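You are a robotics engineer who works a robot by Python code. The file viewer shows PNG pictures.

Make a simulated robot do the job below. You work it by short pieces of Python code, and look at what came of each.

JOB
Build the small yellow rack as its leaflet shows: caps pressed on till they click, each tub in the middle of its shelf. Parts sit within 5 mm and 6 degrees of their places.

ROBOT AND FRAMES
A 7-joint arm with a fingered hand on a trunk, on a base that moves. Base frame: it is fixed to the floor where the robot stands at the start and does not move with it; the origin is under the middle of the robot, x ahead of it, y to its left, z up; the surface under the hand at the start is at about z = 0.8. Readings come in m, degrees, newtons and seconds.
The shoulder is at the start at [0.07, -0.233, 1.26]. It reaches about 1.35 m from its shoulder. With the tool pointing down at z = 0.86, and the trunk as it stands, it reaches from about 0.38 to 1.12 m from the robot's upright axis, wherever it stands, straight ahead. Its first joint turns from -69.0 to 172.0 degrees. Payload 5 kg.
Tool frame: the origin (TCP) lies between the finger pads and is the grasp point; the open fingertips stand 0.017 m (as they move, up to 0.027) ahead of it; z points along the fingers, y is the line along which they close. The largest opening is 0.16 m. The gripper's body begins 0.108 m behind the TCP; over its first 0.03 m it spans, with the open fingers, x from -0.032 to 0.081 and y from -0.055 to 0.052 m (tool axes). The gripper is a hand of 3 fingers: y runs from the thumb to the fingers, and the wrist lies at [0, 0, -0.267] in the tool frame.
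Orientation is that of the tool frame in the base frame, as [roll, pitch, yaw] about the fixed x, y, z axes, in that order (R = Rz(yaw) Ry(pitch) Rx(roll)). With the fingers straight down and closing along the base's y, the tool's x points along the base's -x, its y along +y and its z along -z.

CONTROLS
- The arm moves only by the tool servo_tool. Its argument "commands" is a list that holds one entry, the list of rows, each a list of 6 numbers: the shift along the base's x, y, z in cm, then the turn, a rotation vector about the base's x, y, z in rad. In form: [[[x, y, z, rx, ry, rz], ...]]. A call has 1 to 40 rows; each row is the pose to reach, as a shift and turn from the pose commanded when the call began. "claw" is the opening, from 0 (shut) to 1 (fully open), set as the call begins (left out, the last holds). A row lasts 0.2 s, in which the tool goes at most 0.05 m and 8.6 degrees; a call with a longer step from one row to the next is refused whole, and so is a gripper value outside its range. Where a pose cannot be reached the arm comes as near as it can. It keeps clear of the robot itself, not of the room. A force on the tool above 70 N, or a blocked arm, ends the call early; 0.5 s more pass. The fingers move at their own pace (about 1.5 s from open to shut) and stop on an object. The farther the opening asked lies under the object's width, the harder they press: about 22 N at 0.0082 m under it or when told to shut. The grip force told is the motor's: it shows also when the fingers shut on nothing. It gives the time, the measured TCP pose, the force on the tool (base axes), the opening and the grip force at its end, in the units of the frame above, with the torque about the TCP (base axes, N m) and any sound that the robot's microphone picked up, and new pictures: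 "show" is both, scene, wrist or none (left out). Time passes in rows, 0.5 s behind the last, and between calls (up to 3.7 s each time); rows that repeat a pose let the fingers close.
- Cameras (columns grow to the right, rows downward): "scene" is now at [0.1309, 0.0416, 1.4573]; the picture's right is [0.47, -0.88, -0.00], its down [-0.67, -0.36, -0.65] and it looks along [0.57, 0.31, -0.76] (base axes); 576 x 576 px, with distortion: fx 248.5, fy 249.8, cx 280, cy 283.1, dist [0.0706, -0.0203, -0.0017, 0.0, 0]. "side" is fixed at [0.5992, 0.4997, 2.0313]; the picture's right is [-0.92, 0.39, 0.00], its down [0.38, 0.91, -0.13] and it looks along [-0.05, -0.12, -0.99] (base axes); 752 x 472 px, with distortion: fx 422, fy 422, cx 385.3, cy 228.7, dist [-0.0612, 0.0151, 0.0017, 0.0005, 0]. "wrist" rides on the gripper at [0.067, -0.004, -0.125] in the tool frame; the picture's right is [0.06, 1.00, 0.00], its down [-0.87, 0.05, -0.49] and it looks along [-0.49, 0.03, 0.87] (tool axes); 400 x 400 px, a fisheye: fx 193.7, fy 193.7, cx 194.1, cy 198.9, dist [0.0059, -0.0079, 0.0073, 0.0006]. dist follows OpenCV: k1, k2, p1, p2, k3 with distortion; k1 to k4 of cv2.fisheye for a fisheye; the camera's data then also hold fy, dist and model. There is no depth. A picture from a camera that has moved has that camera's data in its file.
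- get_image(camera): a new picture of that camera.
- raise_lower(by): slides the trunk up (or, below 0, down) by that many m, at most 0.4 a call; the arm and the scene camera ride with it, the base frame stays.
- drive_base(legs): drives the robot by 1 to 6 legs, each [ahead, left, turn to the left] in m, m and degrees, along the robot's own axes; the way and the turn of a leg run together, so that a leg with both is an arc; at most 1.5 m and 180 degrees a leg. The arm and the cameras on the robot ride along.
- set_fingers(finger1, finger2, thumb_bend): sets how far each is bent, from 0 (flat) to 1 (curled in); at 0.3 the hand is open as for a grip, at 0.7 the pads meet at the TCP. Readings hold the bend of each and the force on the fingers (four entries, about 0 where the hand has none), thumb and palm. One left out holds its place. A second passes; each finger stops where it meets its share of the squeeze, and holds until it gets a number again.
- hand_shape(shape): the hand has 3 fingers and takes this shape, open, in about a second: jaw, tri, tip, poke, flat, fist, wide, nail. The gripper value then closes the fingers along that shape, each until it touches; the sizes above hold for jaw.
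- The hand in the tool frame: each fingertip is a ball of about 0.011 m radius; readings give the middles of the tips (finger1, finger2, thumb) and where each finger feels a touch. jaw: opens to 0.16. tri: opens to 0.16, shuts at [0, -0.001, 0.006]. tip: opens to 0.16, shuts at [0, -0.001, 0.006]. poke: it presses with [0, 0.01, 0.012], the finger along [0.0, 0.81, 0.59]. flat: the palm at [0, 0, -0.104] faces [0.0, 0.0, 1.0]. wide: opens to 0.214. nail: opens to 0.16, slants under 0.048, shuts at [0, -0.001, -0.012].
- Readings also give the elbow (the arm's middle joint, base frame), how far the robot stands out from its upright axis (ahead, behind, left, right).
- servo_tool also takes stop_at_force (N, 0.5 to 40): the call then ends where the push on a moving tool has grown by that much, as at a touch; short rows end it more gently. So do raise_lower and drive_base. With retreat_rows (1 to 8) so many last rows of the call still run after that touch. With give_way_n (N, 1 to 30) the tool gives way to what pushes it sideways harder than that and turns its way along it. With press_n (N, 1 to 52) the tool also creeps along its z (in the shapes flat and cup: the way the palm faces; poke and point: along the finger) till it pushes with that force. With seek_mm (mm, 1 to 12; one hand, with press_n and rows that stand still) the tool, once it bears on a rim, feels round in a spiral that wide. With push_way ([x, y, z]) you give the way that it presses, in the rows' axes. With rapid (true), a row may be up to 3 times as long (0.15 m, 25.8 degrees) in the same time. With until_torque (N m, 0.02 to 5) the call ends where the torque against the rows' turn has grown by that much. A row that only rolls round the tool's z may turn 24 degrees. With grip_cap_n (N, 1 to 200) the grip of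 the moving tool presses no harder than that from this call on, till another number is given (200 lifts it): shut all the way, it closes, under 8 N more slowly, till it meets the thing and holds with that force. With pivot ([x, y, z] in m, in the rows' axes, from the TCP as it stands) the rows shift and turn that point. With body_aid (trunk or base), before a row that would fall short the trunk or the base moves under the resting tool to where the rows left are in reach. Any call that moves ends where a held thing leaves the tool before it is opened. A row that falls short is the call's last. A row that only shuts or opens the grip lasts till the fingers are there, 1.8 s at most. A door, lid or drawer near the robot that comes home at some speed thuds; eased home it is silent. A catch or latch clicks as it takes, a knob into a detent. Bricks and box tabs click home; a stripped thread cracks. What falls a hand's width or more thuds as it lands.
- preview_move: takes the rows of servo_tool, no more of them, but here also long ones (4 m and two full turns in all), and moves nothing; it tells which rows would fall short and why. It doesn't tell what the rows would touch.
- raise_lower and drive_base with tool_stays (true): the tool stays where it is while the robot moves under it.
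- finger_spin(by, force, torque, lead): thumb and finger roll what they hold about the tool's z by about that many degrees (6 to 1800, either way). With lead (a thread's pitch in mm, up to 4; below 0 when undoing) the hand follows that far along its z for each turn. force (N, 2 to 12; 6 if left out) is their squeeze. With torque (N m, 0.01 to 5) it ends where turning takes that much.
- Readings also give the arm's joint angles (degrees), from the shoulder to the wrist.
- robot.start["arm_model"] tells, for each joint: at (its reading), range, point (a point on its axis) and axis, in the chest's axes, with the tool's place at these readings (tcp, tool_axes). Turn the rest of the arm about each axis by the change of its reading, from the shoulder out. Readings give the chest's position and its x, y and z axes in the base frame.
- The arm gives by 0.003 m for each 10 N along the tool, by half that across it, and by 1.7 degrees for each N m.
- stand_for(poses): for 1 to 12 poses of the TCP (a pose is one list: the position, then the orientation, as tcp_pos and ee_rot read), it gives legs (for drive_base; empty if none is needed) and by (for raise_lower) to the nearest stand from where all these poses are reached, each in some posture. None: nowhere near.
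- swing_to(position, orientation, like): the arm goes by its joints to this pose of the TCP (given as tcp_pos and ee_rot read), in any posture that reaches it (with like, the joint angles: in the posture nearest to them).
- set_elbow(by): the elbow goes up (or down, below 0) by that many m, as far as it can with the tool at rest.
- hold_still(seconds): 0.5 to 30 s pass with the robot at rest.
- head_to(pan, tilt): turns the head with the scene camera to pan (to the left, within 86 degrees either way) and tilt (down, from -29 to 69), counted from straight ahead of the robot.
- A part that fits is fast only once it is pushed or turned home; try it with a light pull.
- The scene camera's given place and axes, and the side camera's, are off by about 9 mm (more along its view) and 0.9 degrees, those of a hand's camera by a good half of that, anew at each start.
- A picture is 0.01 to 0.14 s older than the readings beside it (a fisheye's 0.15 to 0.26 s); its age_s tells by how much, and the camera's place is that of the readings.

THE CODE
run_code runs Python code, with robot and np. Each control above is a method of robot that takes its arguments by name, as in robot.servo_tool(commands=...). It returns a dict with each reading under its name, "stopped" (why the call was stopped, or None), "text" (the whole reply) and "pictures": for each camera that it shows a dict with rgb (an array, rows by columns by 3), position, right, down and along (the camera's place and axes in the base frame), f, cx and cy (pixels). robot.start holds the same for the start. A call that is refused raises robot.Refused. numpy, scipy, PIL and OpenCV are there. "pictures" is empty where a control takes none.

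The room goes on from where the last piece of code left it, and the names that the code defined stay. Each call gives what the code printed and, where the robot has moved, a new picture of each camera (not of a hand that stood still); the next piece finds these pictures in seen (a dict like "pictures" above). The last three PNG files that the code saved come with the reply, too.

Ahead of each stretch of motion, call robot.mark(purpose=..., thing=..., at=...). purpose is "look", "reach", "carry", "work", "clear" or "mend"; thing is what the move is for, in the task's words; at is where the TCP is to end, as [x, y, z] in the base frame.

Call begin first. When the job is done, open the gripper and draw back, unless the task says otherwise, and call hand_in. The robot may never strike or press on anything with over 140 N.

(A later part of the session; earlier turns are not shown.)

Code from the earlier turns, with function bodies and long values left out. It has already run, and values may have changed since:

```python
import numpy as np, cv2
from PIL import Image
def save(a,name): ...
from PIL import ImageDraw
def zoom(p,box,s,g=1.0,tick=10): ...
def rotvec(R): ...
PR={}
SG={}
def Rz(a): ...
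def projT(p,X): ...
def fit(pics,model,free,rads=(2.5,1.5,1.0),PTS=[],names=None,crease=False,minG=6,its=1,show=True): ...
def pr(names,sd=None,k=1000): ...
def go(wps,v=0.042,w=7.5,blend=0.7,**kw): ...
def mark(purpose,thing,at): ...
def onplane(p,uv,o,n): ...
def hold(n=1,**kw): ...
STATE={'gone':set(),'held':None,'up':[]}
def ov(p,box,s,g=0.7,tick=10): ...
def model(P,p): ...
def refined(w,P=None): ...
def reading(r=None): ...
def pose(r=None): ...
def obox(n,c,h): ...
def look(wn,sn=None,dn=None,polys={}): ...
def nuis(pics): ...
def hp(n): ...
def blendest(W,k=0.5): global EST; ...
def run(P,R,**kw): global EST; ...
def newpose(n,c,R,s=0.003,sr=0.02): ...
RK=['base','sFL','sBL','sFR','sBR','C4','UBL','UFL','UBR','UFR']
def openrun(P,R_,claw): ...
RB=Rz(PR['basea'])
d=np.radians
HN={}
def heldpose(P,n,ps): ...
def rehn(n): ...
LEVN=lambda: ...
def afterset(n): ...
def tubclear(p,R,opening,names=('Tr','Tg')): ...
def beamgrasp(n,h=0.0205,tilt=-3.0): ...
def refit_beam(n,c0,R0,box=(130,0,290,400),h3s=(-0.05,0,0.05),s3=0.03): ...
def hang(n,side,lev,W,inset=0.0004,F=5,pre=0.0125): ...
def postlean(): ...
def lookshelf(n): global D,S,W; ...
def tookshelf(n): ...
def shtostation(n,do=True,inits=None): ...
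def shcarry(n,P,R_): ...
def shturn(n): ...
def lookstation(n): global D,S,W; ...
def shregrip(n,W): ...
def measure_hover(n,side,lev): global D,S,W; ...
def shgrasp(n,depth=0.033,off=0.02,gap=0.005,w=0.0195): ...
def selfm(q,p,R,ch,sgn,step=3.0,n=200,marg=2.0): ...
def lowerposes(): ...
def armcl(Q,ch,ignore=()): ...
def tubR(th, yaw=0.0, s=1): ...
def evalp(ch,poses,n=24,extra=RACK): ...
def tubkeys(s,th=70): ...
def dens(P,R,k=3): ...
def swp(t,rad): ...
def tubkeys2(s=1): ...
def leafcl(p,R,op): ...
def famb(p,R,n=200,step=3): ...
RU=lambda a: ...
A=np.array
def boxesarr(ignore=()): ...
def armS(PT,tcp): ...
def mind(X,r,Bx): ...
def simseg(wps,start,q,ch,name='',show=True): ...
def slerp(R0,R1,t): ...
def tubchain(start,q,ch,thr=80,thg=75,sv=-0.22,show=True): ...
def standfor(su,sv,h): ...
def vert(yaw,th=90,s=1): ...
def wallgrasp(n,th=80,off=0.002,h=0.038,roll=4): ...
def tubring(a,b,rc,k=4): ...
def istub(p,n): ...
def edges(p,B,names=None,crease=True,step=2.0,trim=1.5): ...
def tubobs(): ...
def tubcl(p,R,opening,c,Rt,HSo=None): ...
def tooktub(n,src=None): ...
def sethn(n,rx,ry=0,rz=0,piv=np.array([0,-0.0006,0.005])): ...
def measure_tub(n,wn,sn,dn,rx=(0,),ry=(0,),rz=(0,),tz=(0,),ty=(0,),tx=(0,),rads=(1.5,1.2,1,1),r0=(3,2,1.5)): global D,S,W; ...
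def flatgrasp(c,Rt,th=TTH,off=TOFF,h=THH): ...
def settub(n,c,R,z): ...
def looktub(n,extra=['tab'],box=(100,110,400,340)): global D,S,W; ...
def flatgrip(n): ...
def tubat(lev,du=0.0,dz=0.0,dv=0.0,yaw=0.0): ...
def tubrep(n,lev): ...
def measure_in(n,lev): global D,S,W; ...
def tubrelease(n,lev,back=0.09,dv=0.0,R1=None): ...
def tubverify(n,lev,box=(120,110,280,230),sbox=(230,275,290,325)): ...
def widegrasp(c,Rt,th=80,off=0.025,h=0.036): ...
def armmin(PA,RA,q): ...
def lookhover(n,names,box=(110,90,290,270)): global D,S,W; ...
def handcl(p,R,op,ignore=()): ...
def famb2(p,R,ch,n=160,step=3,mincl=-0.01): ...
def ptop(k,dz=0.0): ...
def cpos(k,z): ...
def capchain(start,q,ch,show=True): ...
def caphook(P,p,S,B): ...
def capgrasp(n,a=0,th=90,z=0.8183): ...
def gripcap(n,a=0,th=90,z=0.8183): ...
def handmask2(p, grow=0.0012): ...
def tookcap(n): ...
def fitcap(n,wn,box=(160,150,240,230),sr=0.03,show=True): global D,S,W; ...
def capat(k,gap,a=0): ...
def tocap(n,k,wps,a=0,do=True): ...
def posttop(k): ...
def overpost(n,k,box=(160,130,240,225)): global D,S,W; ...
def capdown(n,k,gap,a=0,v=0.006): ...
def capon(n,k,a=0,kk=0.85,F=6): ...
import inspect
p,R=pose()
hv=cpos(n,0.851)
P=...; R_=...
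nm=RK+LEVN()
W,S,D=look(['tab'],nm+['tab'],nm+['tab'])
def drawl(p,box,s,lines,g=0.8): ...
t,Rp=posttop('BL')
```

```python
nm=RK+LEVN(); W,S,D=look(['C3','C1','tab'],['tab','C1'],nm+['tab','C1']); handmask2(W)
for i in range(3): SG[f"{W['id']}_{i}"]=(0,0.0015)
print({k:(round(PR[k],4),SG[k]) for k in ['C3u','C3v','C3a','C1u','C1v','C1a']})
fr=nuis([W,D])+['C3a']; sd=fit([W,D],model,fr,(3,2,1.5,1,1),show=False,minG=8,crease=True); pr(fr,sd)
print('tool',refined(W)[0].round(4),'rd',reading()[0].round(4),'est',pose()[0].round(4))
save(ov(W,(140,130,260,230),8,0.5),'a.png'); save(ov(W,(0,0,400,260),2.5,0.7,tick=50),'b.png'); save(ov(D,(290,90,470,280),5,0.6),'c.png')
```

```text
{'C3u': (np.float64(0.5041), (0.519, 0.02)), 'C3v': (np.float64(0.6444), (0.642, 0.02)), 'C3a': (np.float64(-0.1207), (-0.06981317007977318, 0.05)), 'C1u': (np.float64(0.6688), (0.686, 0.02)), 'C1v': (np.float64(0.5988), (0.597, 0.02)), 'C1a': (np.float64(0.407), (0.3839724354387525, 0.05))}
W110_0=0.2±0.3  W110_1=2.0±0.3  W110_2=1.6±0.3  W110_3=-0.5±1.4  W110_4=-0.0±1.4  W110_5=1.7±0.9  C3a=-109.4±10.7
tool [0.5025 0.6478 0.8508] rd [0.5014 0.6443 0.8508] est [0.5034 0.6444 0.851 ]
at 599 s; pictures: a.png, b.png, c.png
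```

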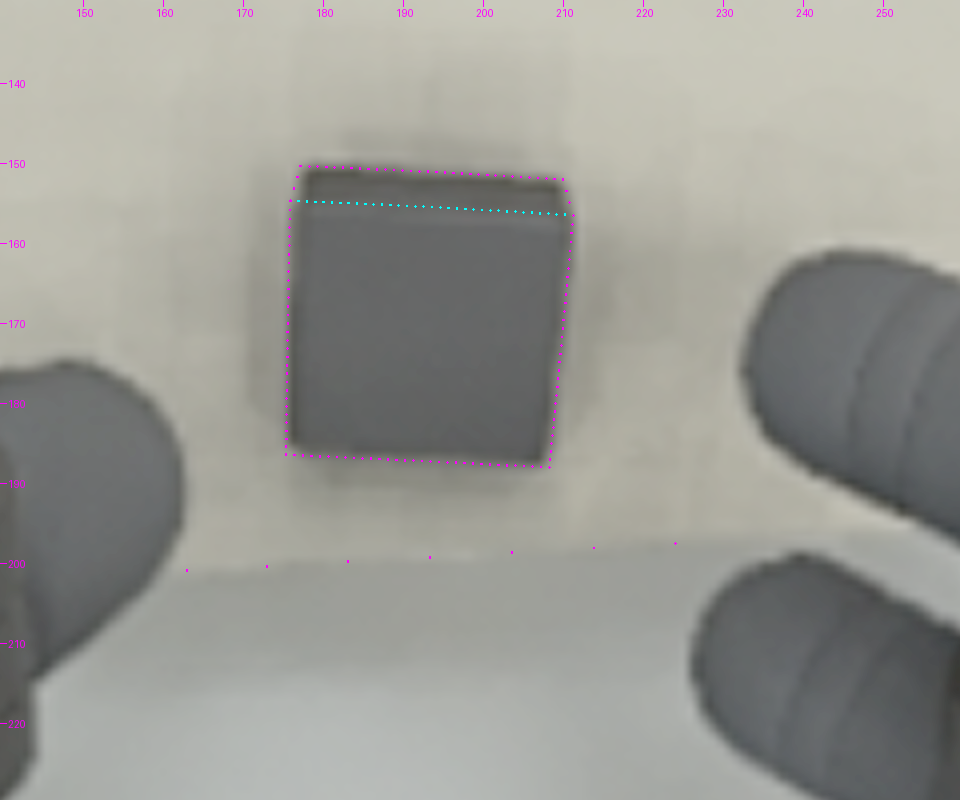

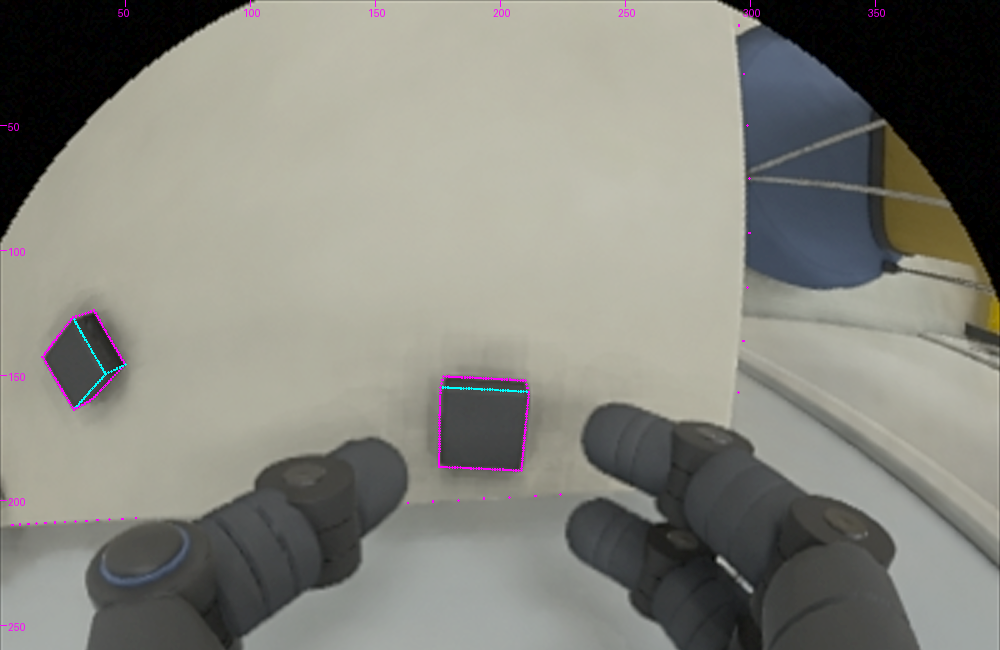

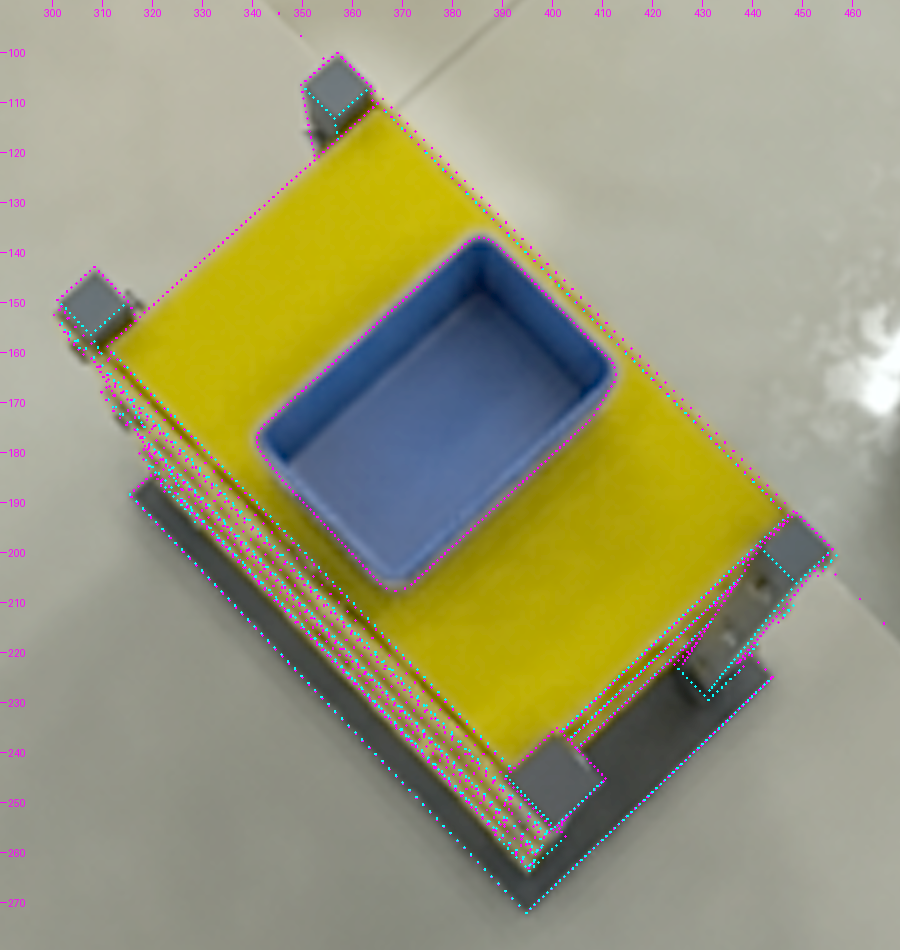

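```python
r=gripcap('C3',a=90)
```

```text
t 600.1 tcpT [0.5038 0.6417 0.8222] rot [179.9, 0.0, -75.6] F [ 0.2 -1.2 -0.1] M [ 0.01 -0.03 -0.02] w 0.0385 g 0.0 q [74.4, -13.9, -115.6, 67.7, -64.3, -6.3, -2.5] chz 1.533 stopped None
t 601.3 tcpT [0.5048 0.6422 0.8194] rot [179.9, 0.0, -75.6] F [-0.6 -0.6  0.4] M [0.   0.01 0.01] w 0.0385 g 0.0 q [74.2, -13.9, -115.8, 67.3, -64.1, -6.3, -2.8] chz 1.533 stopped stopped in row 2: the force on the tool changed by as much as was asked; the commanded pose now lies on the row's line, as far along as the tool got
[0.5034 0.6444 0.8183] [[0.0145, 0.0281, 0.0196], None, None] [0.5, 0.0, 0.1, 0.0, 0.1, 0.0]
t 602.2 tcpT [0.5047 0.6421 0.8198] rot [179.9, 0.0, -75.6] F [ 0.  -0.4  1.3] M [-0.    0.02  0.  ] w 0.0222 g 21.9 q [74.2, -13.9, -115.8, 67.3, -64.2, -6.3, -2.7] chz 1.5331 stopped None
   mean force [-0.04, 0.09, 0.57]
  touch [[0.0129, 0.016, 0.0102], [-0.0147, 0.0142, 0.0065], [0.0, -0.0149, 0.0051]] [2.8, 2.0, 0.0, 0.0, 4.3, 0.0]
[[0.0153, 0.0232, 0.0069], [-0.0148, 0.0227, 0.007], [0.0003, -0.0246, 0.0052]]
at 602 s; pictures: scene, wrist, side
```

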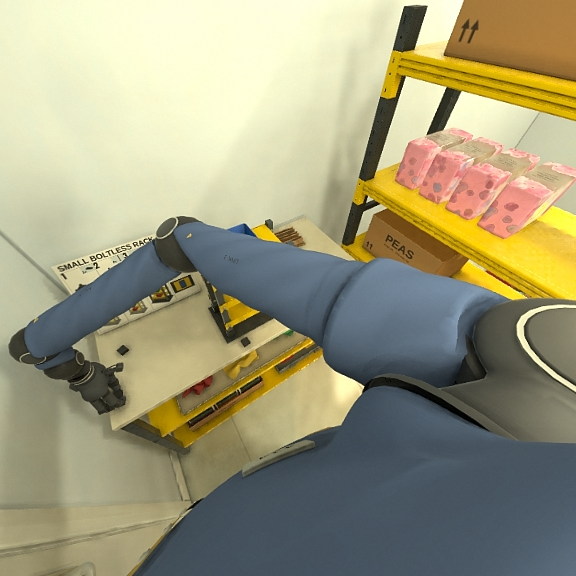

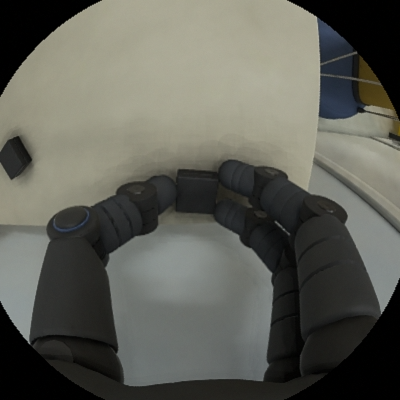

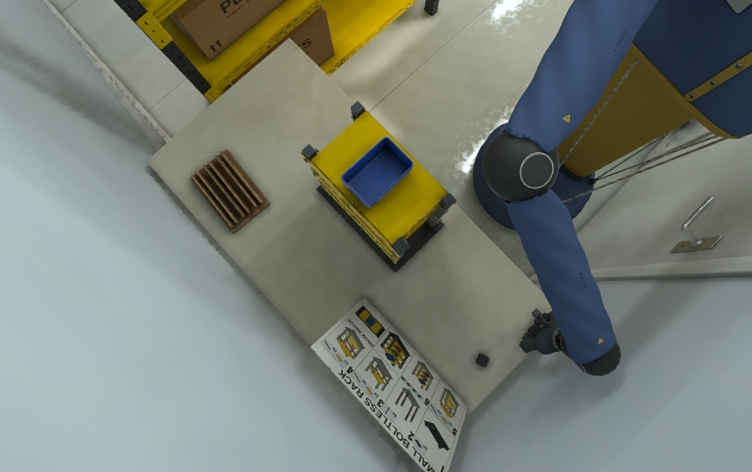

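```python
tookcap('C3'); fitcap('C3',['C1','tab']); save(zoom(W,(160,150,240,230),11,0.5),'b.png'); print(HN['C2'],HN['C3'])
```

```text
W111_0=-0.1±0.4  W111_1=0.4±0.3  W111_2=-0.7±0.3  W111_3=0.3±1.5  W111_4=0.2±1.4  W111_5=0.3±1.4  C3h0=0.4±0.4  C3h1=-0.2±0.3  C3h2=-0.8±0.7  C3h3=-5.4±25.9  C3h4=6.0±25.0  C3h5=4.3±15.9
tool [0.5027 0.6424 0.8198] rd [0.5047 0.6421 0.8198] est [0.5048 0.6422 0.8194] cap [0.502  0.6441 0.8079] [-0.3  0.5 -6.6] in tool [-0.0016  0.0009  0.0119]
(array([-0.0006,  0.0005,  0.0112]), array([[-1.    , -0.0088, -0.0007],
       [-0.0088,  1.    ,  0.0027],
       [ 0.0007,  0.0027, -1.    ]])) (array([-0.0021,  0.001 ,  0.0127]), array([[ 0., -1., -0.],
       [-1., -0.,  0.],
       [-0.,  0., -1.]]))
at 602 s; pictures: a.png, b.png
```

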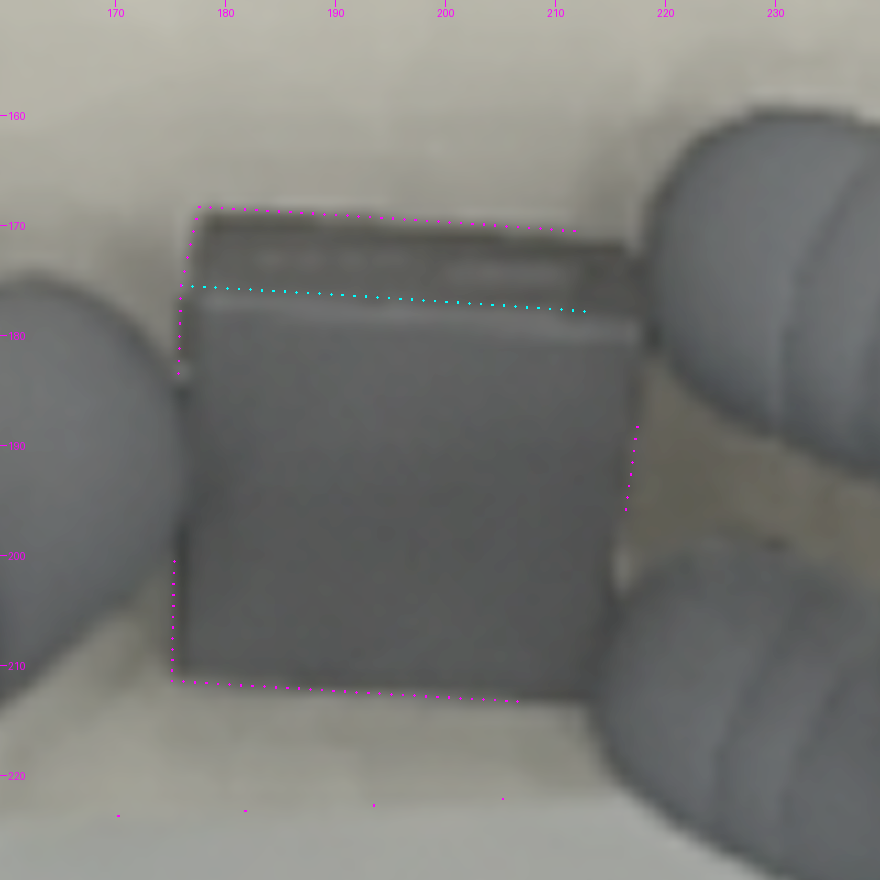

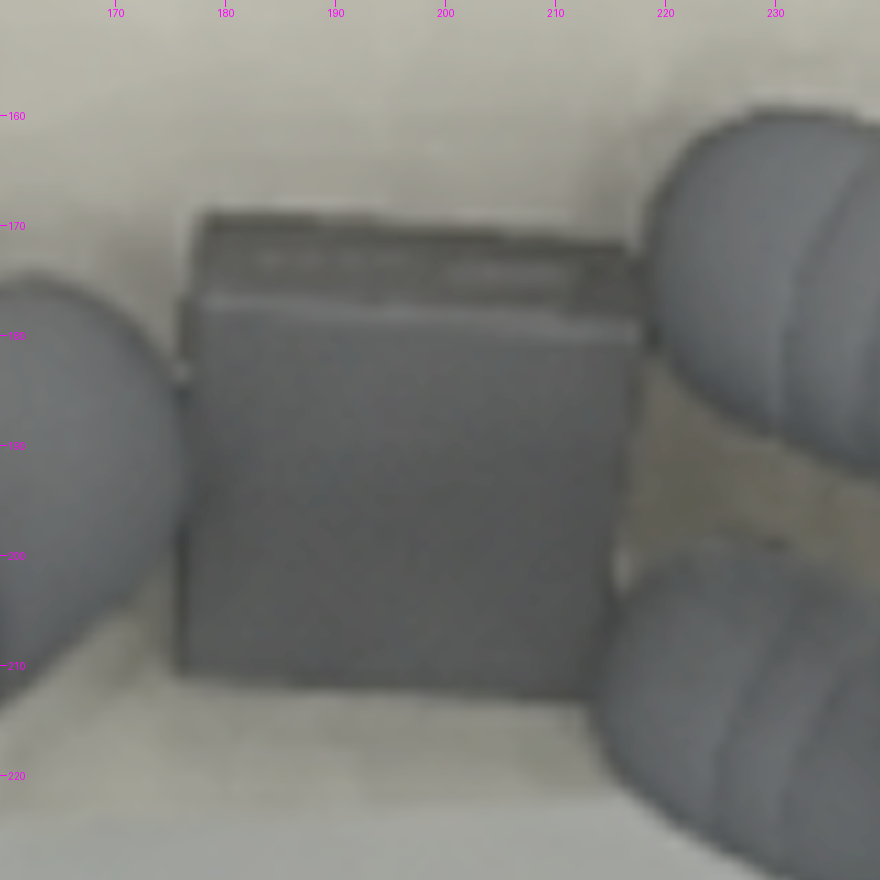

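```python
for a in (0,-90):
    print('a',a); P,R_=tocap('C3','FL',[((0.505,0.56,0.99),0.15),((0.508,0.38,1.17),0.8),((0.51,0.27,1.24),1)],a=a,do=False); print(R_[-1].round(2))
```

```text
a 0
rows 19 ik True margin (3, 5) qend [ 102.   34. -103.  117.  -80.    6.  -11.] elbow [ 0.38 -0.18  1.63]
   [(('held', 'UFL'), (0.015, 18)), (('hand', 'UFL'), (0.018, 18)), (('arm', 'walll'), (0.022, 0)), (('hand', 'walll'), (0.029, 0)), (('held', 'hB4'), (0.032, 18)), (('held', 'sSh3'), (0.032, 18)), (('hand', 'hB4'), (0.034, 18))]
(array([ 102.,   33., -103.,  116.,  -80.,    6.,  -11.]), np.float64(0.017), 'walll', np.int64(0), np.float64(0.0))
every row is in reach
[[ 0.01 -1.    0.01]
 [-1.   -0.01  0.01]
 [-0.01 -0.01 -1.  ]]
a -90
rows 20 ik True margin (3, 5) qend [ 103.   33. -103.  117.  -80.    6.   80.] elbow [ 0.38 -0.18  1.63]
   [(('held', 'UFL'), (0.015, 19)), (('hand', 'UFL'), (0.019, 19)), (('arm', 'walll'), (0.022, 0)), (('hand', 'walll'), (0.03, 0)), (('held', 'hB4'), (0.032, 19)), (('held', 'sSh3'), (0.032, 19)), (('hand', 'hB4'), (0.034, 19))]
(array([ 102.,   33., -102.,  117.,  -81.,    6.,   80.]), np.float64(0.017), 'walll', np.int64(0), np.float64(0.0))
every row is in reach
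[[-1.   -0.01  0.01]
 [-0.01  1.   -0.01]
 [-0.01 -0.01 -1.  ]]
at 602 s; pictures: scene, wrist, side
```

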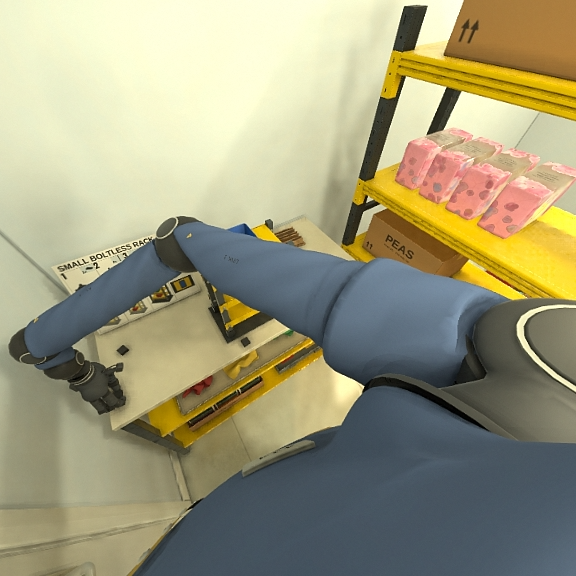

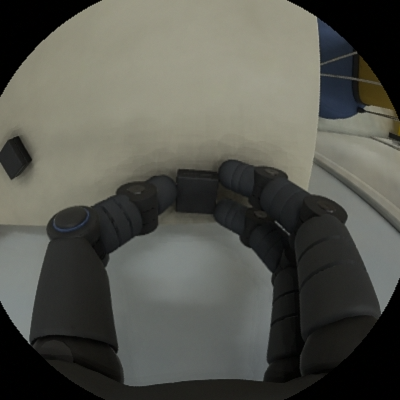

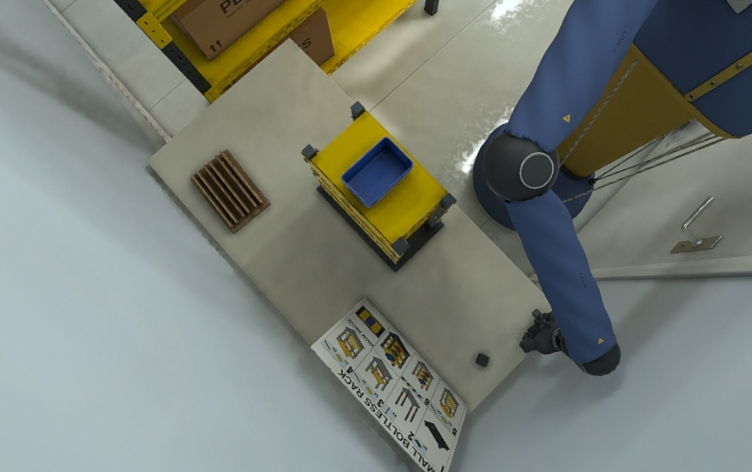

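```python
P,R_=tocap('C3','FL',[((0.505,0.56,0.99),0.15),((0.508,0.38,1.17),0.8),((0.51,0.27,1.24),1)],a=-90)
```

```text
rows 20 ik True margin (3, 5) qend [ 103.   33. -103.  117.  -80.    6.   80.] elbow [ 0.38 -0.18  1.63]
   [(('held', 'UFL'), (0.015, 19)), (('hand', 'UFL'), (0.019, 19)), (('arm', 'walll'), (0.022, 0)), (('hand', 'walll'), (0.03, 0)), (('held', 'hB4'), (0.032, 19)), (('held', 'sSh3'), (0.032, 19)), (('hand', 'hB4'), (0.034, 19))]
(array([ 102.,   33., -102.,  117.,  -81.,    6.,   80.]), np.float64(0.017), 'walll', np.int64(0), np.float64(0.0))
every row is in reach
t 607.8 tcpT [0.5078 0.2181 1.2014] rot [-179.7, 0.3, -158.4] F [-0.5  0.1 -0.5] M [-0.02 -0.05  0.  ] w 0.0244 g 14.6 q [112.3, 30.6, -115.6, 118.3, -69.4, 9.7, 82.1] chz 1.5322 stopped None
[[0.0109, 0.0152, 0.0059], [-0.0152, 0.014, 0.0059], [-0.0003, -0.0138, 0.0047]] [8.1, 7.1, 0.0, 0.0, 15.3, 0.1] [[0.015, 0.0215, 0.0062], [-0.015, 0.0221, 0.0063], [-0.0003, -0.0227, 0.0042]]
at 608 s; pictures: scene, wrist, side
```

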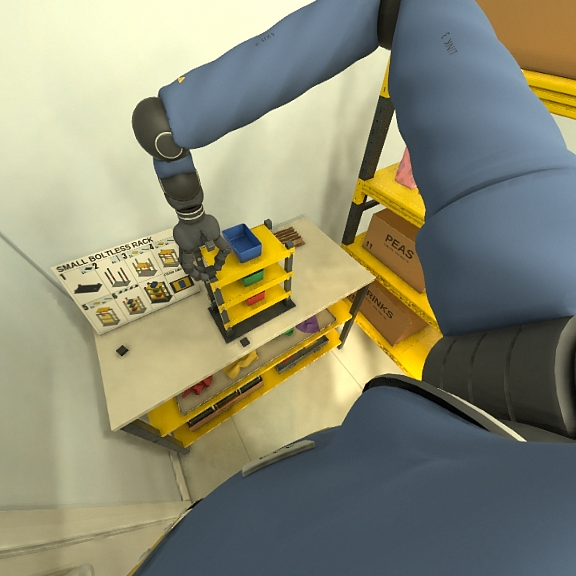

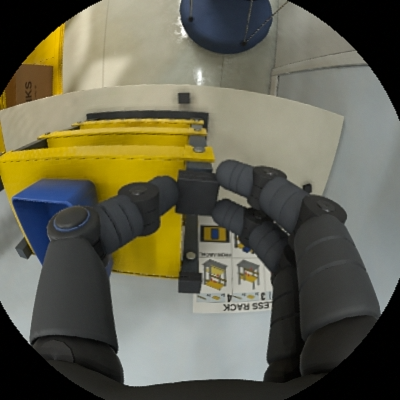

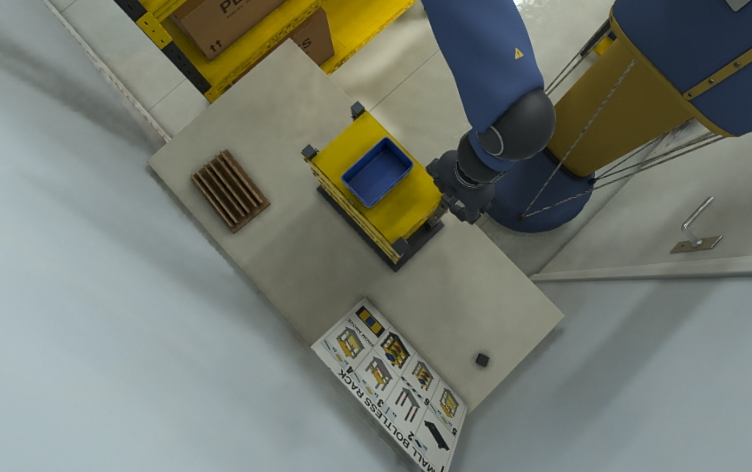

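```python
rehn('C3'); overpost('C3','FL')
```

```text
W112_0=-1.2±0.3  W112_1=0.9±0.2  W112_2=1.6±0.3  W112_3=2.2±0.6  W112_4=-0.5±0.9  W112_5=0.6±0.6  S112_0=0.0±0.4  S112_1=0.1±0.4  S112_2=-0.1±0.4  S112_3=0.1±0.4  S112_4=0.3±0.4  S112_5=-0.5±0.6  C3h0=-0.6±0.3  C3h1=0.3±0.2  C3h2=-0.4±0.4  C3h3=-0.5±14.5  C3h4=-4.1±14.4  C3h5=6.9±11.6  FLtu=1.0±1.0  FLtv=-0.2±3.1
tool [0.5096 0.218  1.2003] rd [0.5078 0.2181 1.2014] est [0.5086 0.2195 1.2021]
post top [0.5101 0.2202 1.1672] nominal [0.5103 0.2204 1.1675]
cap-post mm [ 1.8 -1.  14.9] rot [  0.2  -0.1 -90.6]
at 608 s; pictures: a.png, b.png
```

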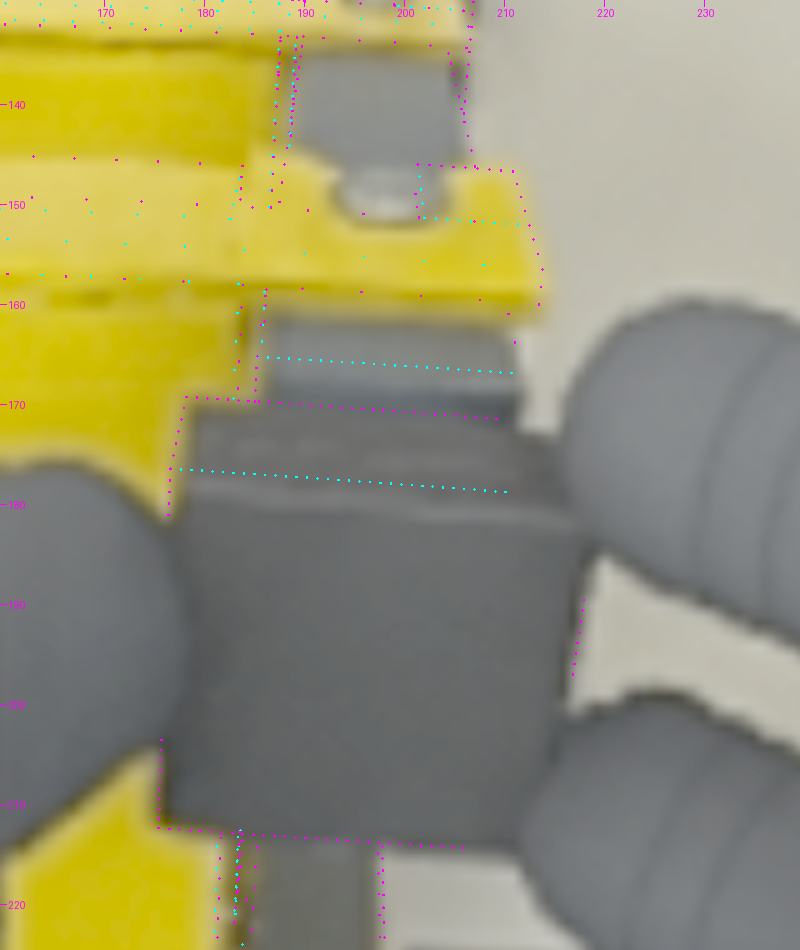

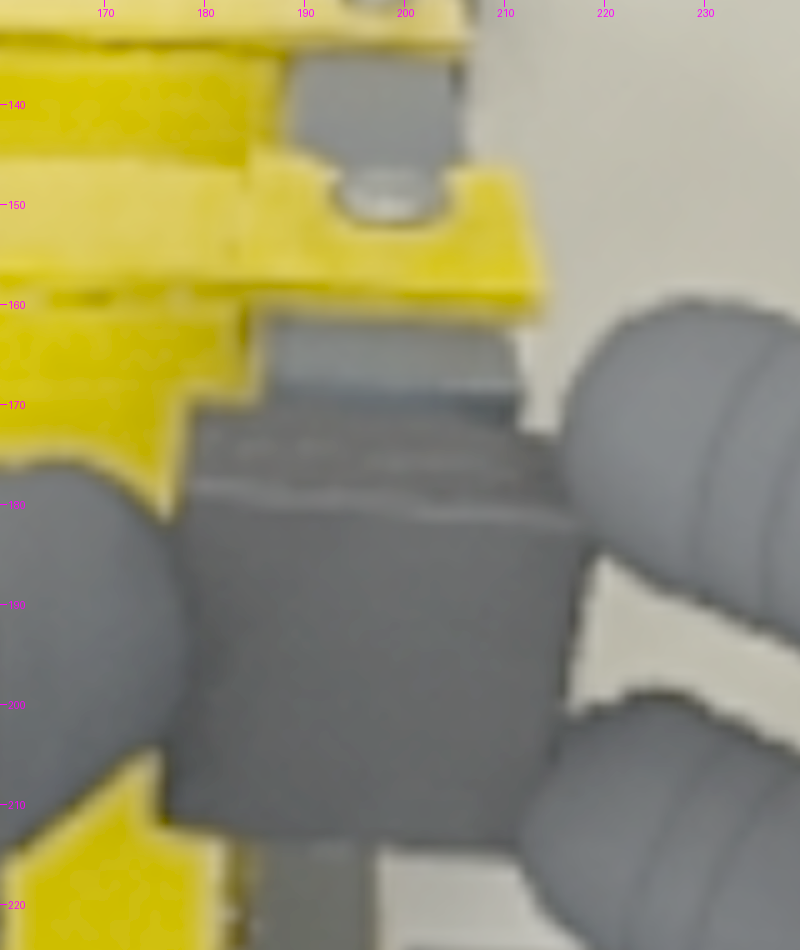

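```python
rehn('C3'); r=capdown('C3','FL',0.003,-90)
```

```text
[ -1.7   1.  -11.9] [-0.   0.2  0.6]
t 609.3 tcpT [0.5049 0.2189 1.1904] rot [-179.6, 0.3, -157.9] F [-0.2  0.5  0.5] M [-0.02 -0.03 -0.02] w 0.0244 g 15.2 q [111.9, 30.2, -116.5, 118.5, -68.4, 8.9, 82.0] chz 1.5321 stopped None
   reading-est [-0.003  -0.0001  0.002 ] 0.24
at 609 s; pictures: scene, wrist, side
```

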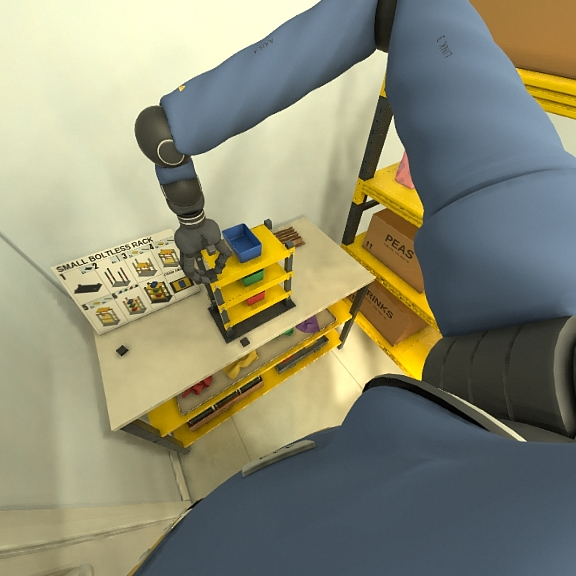

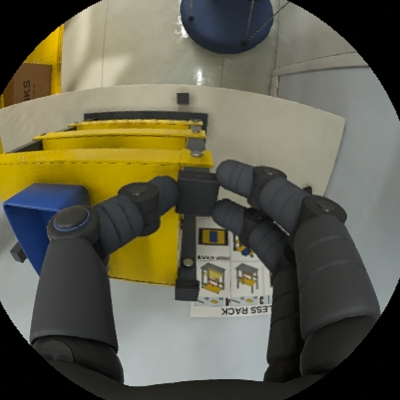

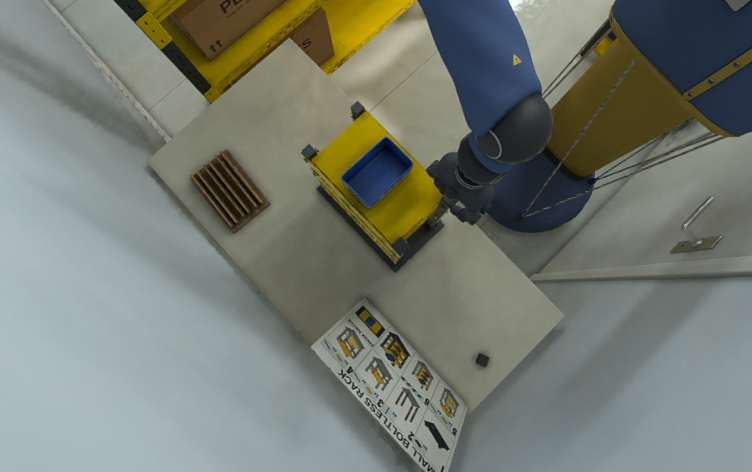

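```python
rehn('C3'); overpost('C3','FL')
```

```text
W113_0=-1.0±0.3  W113_1=1.2±0.2  W113_2=2.7±0.3  W113_3=3.2±0.6  W113_4=0.5±0.9  W113_5=-0.3±0.6  S113_0=0.1±0.4  S113_1=0.0±0.4  S113_2=-0.1±0.4  S113_3=0.1±0.4  S113_4=0.2±0.4  S113_5=-0.4±0.6  C3h0=-0.2±0.3  C3h1=0.1±0.2  C3h2=-0.2±0.4  C3h3=-1.9±14.4  C3h4=-0.8±14.3  C3h5=6.8±11.5  FLtu=1.7±1.1  FLtv=-0.5±3.1
tool [0.5085 0.2202 1.1884] rd [0.5049 0.2189 1.1904] est [0.5079 0.2189 1.1884]
post top [0.51   0.2199 1.1672] nominal [0.5103 0.2204 1.1675]
cap-post mm [1.  1.6 3.3] rot [  0.3   0.2 -90.4]
at 609 s; pictures: a.png, b.png
```

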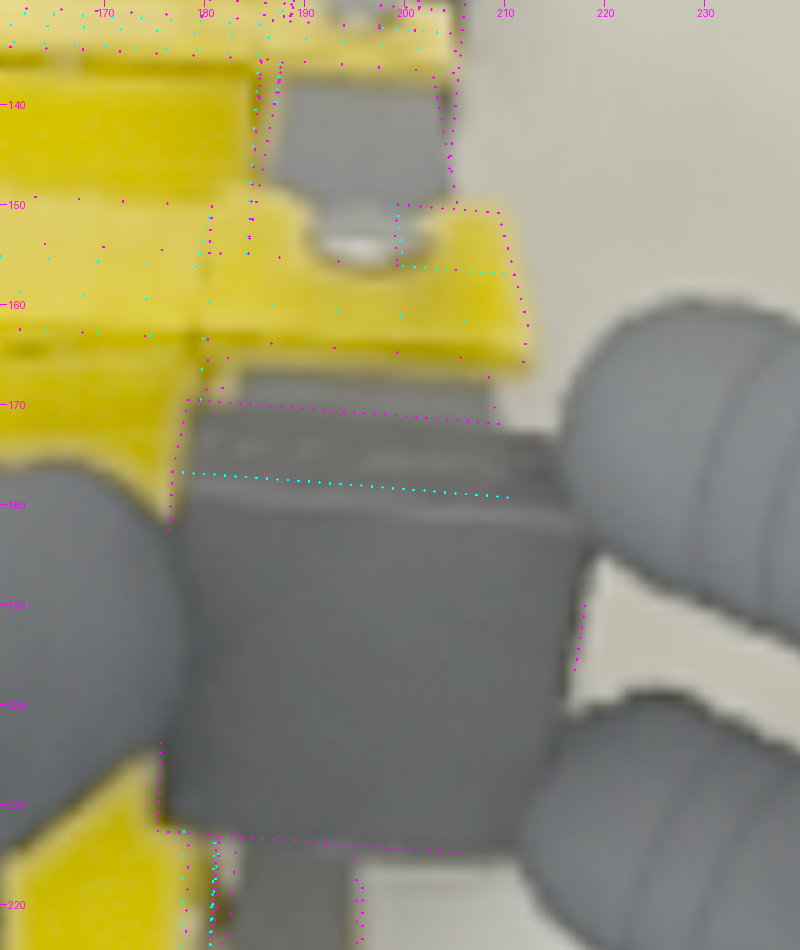

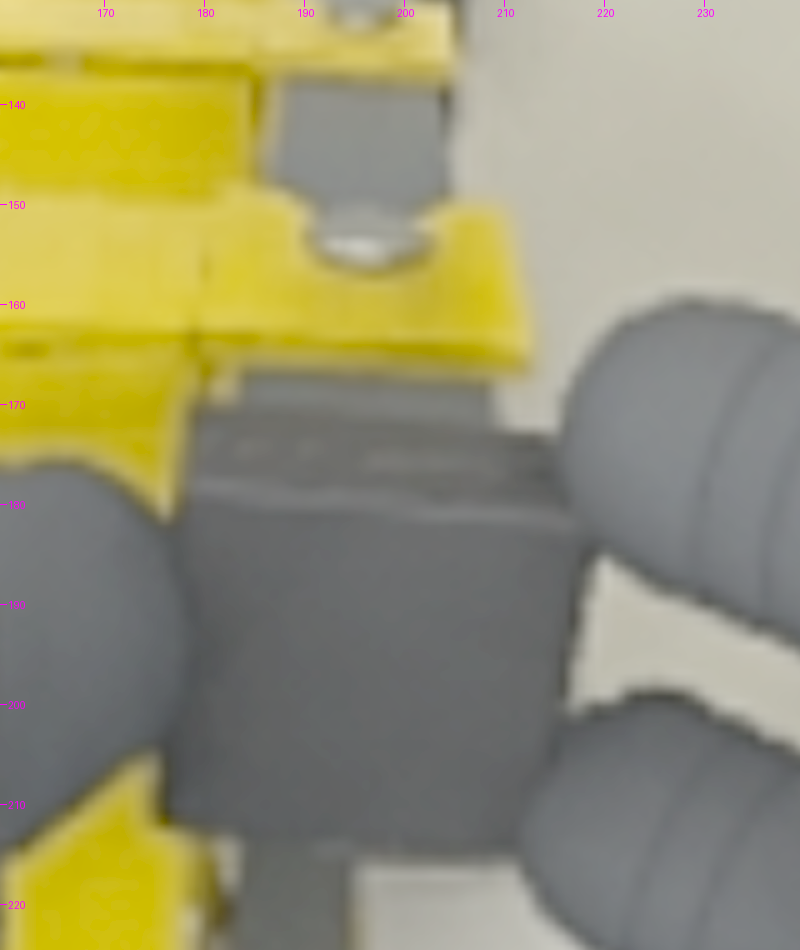

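```python
r,Z0=capon('C3','FL',-90,kk=0.8); print(r['text'].split('\n')[-3:])
```

```text
t 610.8 tcpT [0.5049 0.2183 1.1845] rot [-179.7, 0.4, -158.1] F [0.  0.1 2.3] M [-0.01 -0.09  0.05] w 0.0247 g 21.9 q [111.4, 30.4, -116.5, 118.5, -68.3, 8.3, 81.9] chz 1.532 stopped stopped in row 5: the force on the tool changed by as much as was asked; the commanded pose now lies on the row's line, as far along as the tool got
depth mm 2.6 [[0.0095, 0.0143, 0.006], [-0.0146, 0.0142, 0.0045], [-0.0009, -0.0143, 0.0041]] [9.4, 10.5, 0.0, 0.0, 20.2, 0.0]
['chest axes: [[0.9491, 0.3149, -0.0045], [-0.3149, 0.9491, 0.0033], [0.0053, -0.0017, 1.0]]', 'head pan, tilt: [-30.0, 50.0]', "stopped in row 5: the force on the tool changed by as much as was asked; the commanded pose now lies on the row's line, as far along as the tool got"]
at 611 s; pictures: scene, wrist, side
```

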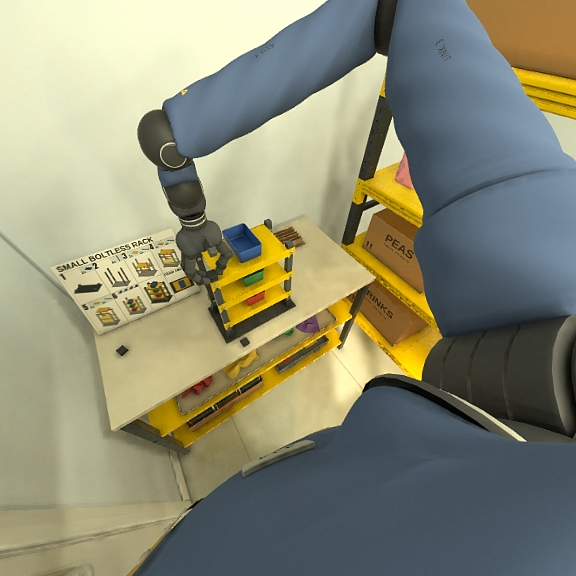

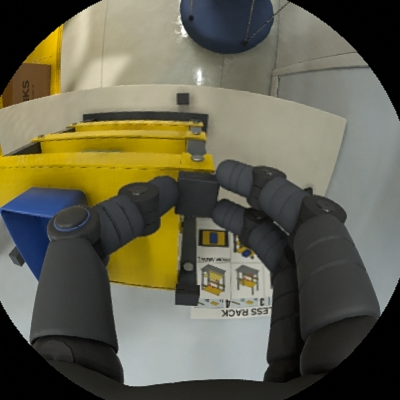

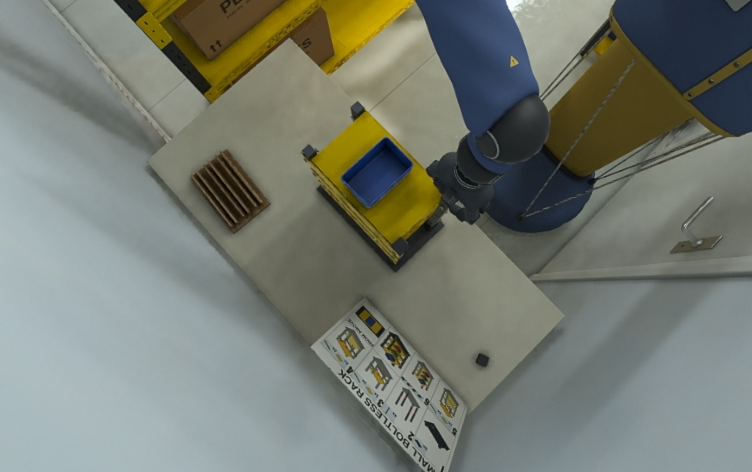

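```python
Wprev=W; HNprev=HN['C3']
rehn('C3')
nm=RK+LEVN(); W,S,D=look(nm+['Sh3'],nm+['tab'],nm); handmask2(W); sethn('C3',0); n='C3';k='FL'
for i in range(3): SG[f"{W['id']}_{i}"]=(0,0.002); SG[f'{n}h{i}']=(0,0.002); SG[f'{n}h{i+3}']=(0,0.08)
fit([W,S],model,nuis([W,S]),(3,2,1.5),show=False,minG=10,crease=True); W['names']=W['names']+['H']
fr=nuis([W,S])+hp(n)+[k+'tu',k+'tv']; sd=fit([W,S,D],model,fr,(2.5,2,1.5,1.2,1,1),show=False,minG=5,crease=True); pr(fr,sd)
c,R=heldpose(PR,n,refined(W)); t,Rp=posttop(k); print('tool',refined(W)[0].round(4),'rd',reading()[0].round(4),'est',pose()[0].round(4)); print('post top',t.round(4)); print('cap-post mm',((c-t-[0,0,PR['cH']/2])*1000).round(1),'rot',np.degrees(rotvec(R@Rz(d(90))@Rp.T)).round(1))
box=(160,140,240,230)
save(ov(W,box,10,0.5),'a.png'); save(np.hstack([zoom(Wprev,box,8,0.45),zoom(W,box,8,0.45)]),'b.png'); save(zoom(S,(180,235,250,305),12,0.5),'c.png')
```

```text
W114_0=-0.7±0.3  W114_1=1.4±0.2  W114_2=1.6±0.3  W114_3=1.9±0.6  W114_4=-0.5±0.9  W114_5=1.4±0.6  S114_0=0.2±0.4  S114_1=0.1±0.4  S114_2=-0.1±0.4  S114_3=0.1±0.4  S114_4=0.3±0.4  S114_5=-0.3±0.6  C3h0=-0.1±0.6  C3h1=-0.3±0.2  C3h2=-1.6±0.9  C3h3=-40.5±45.8  C3h4=-32.1±43.4  C3h5=29.5±17.1  FLtu=2.0±1.2  FLtv=-0.7±3.2
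tool [0.5063 0.2194 1.1833] rd [0.5049 0.2183 1.1845] est [0.5049 0.2183 1.1845]
post top [0.51   0.2198 1.1672]
cap-post mm [-0.8  0.8 -0.1] rot [ 2.6 -2.1 -2.1]
at 611 s; pictures: a.png, b.png, c.png
```

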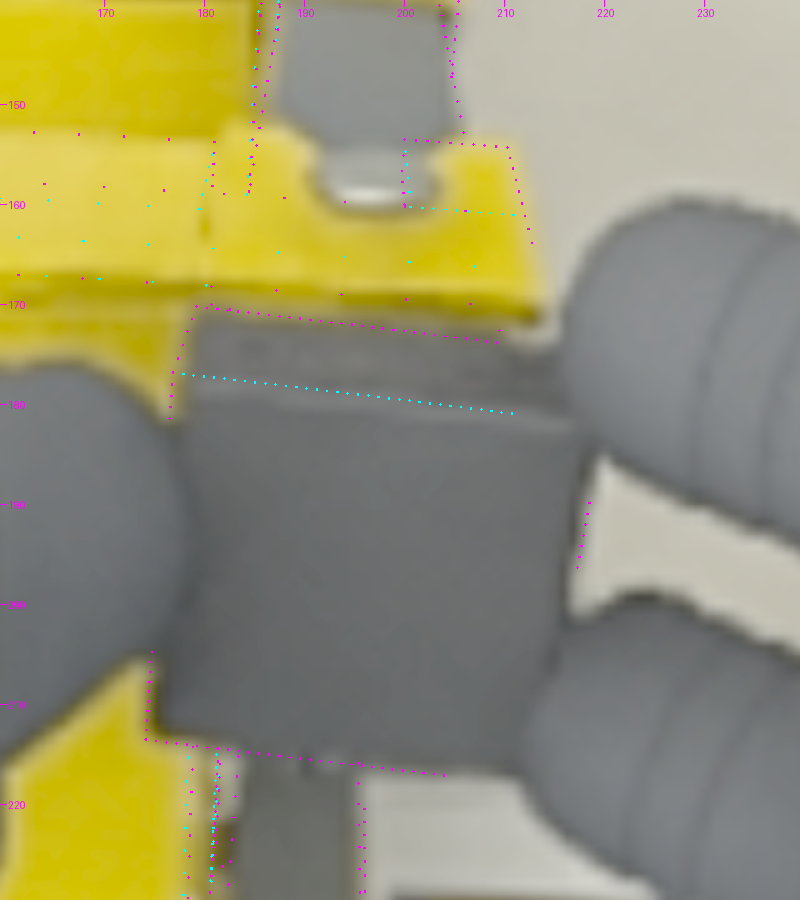

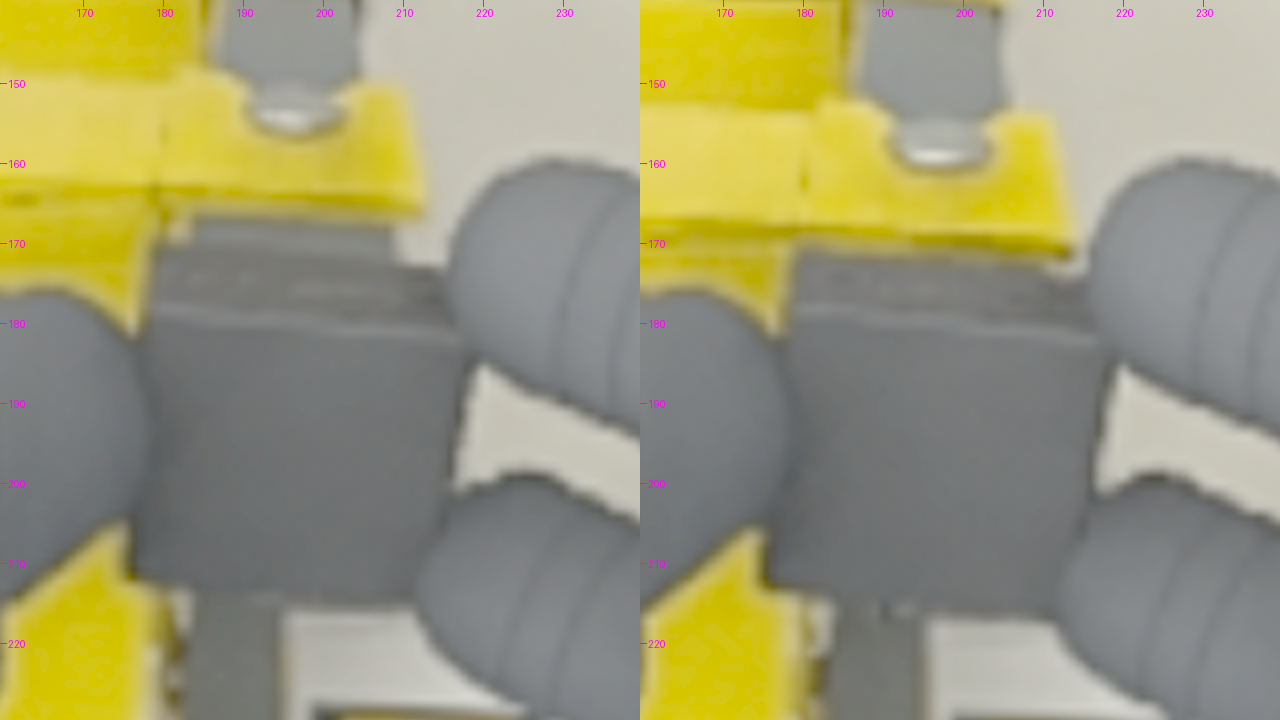

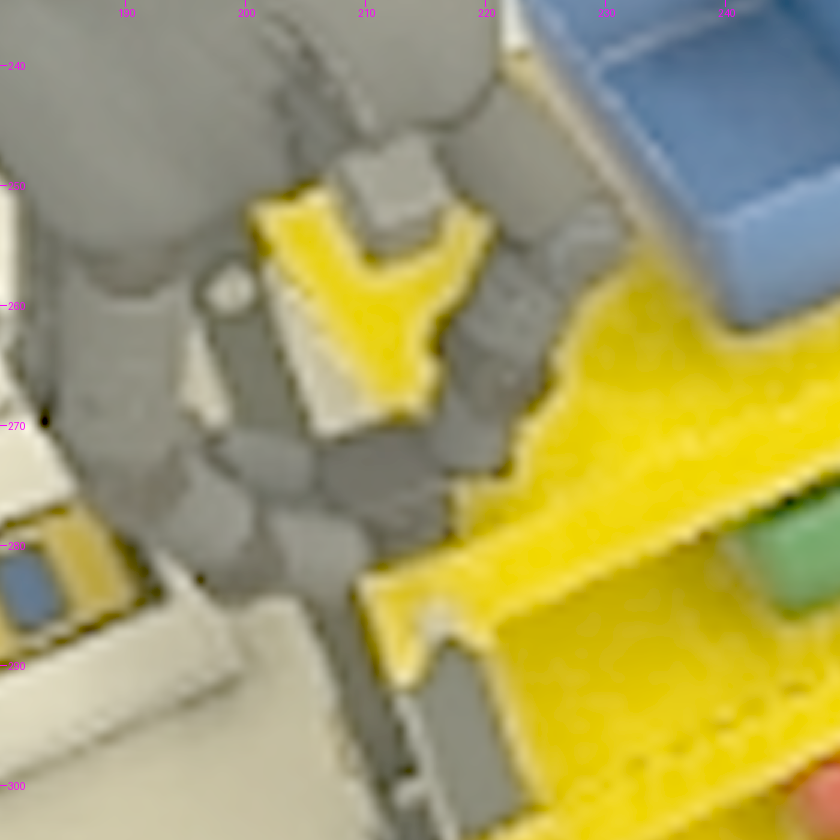

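```python
rehn('C3'); blendest(W,1.0); p,R=pose(); c,Rc=heldpose(PR,'C3',(p,R)); dR=Rz(d(1.9)); 
tp=c+dR@(p-c)+[0.0,-0.0010,0.0035]; mark('mend','cap',tp)
r=go([(p+[0,0,0.0025],R,0.003),(tp,dR@R,0.002)],blend=0); print(r['touch'],r['finger forces'],r['fingertips'])
```

```text
t 611.6 tcpT [0.5049 0.2171 1.1871] rot [-179.7, 0.2, -155.9] F [-0.4  0.1 -0.1] M [-0.01 -0.03 -0.01] w 0.024 g 15.9 q [111.6, 30.5, -116.6, 118.5, -68.5, 8.8, 79.6] chz 1.5321 stopped None
[[0.0101, 0.0144, 0.0063], [-0.0156, 0.0143, 0.006], [-0.0017, -0.014, 0.0045]] [8.0, 7.0, 0.1, 0.0, 15.0, 0.0] [[0.015, 0.0215, 0.0062], [-0.0159, 0.0218, 0.0068], [-0.0003, -0.0234, 0.0051]]
at 612 s; pictures: scene, wrist, side
```

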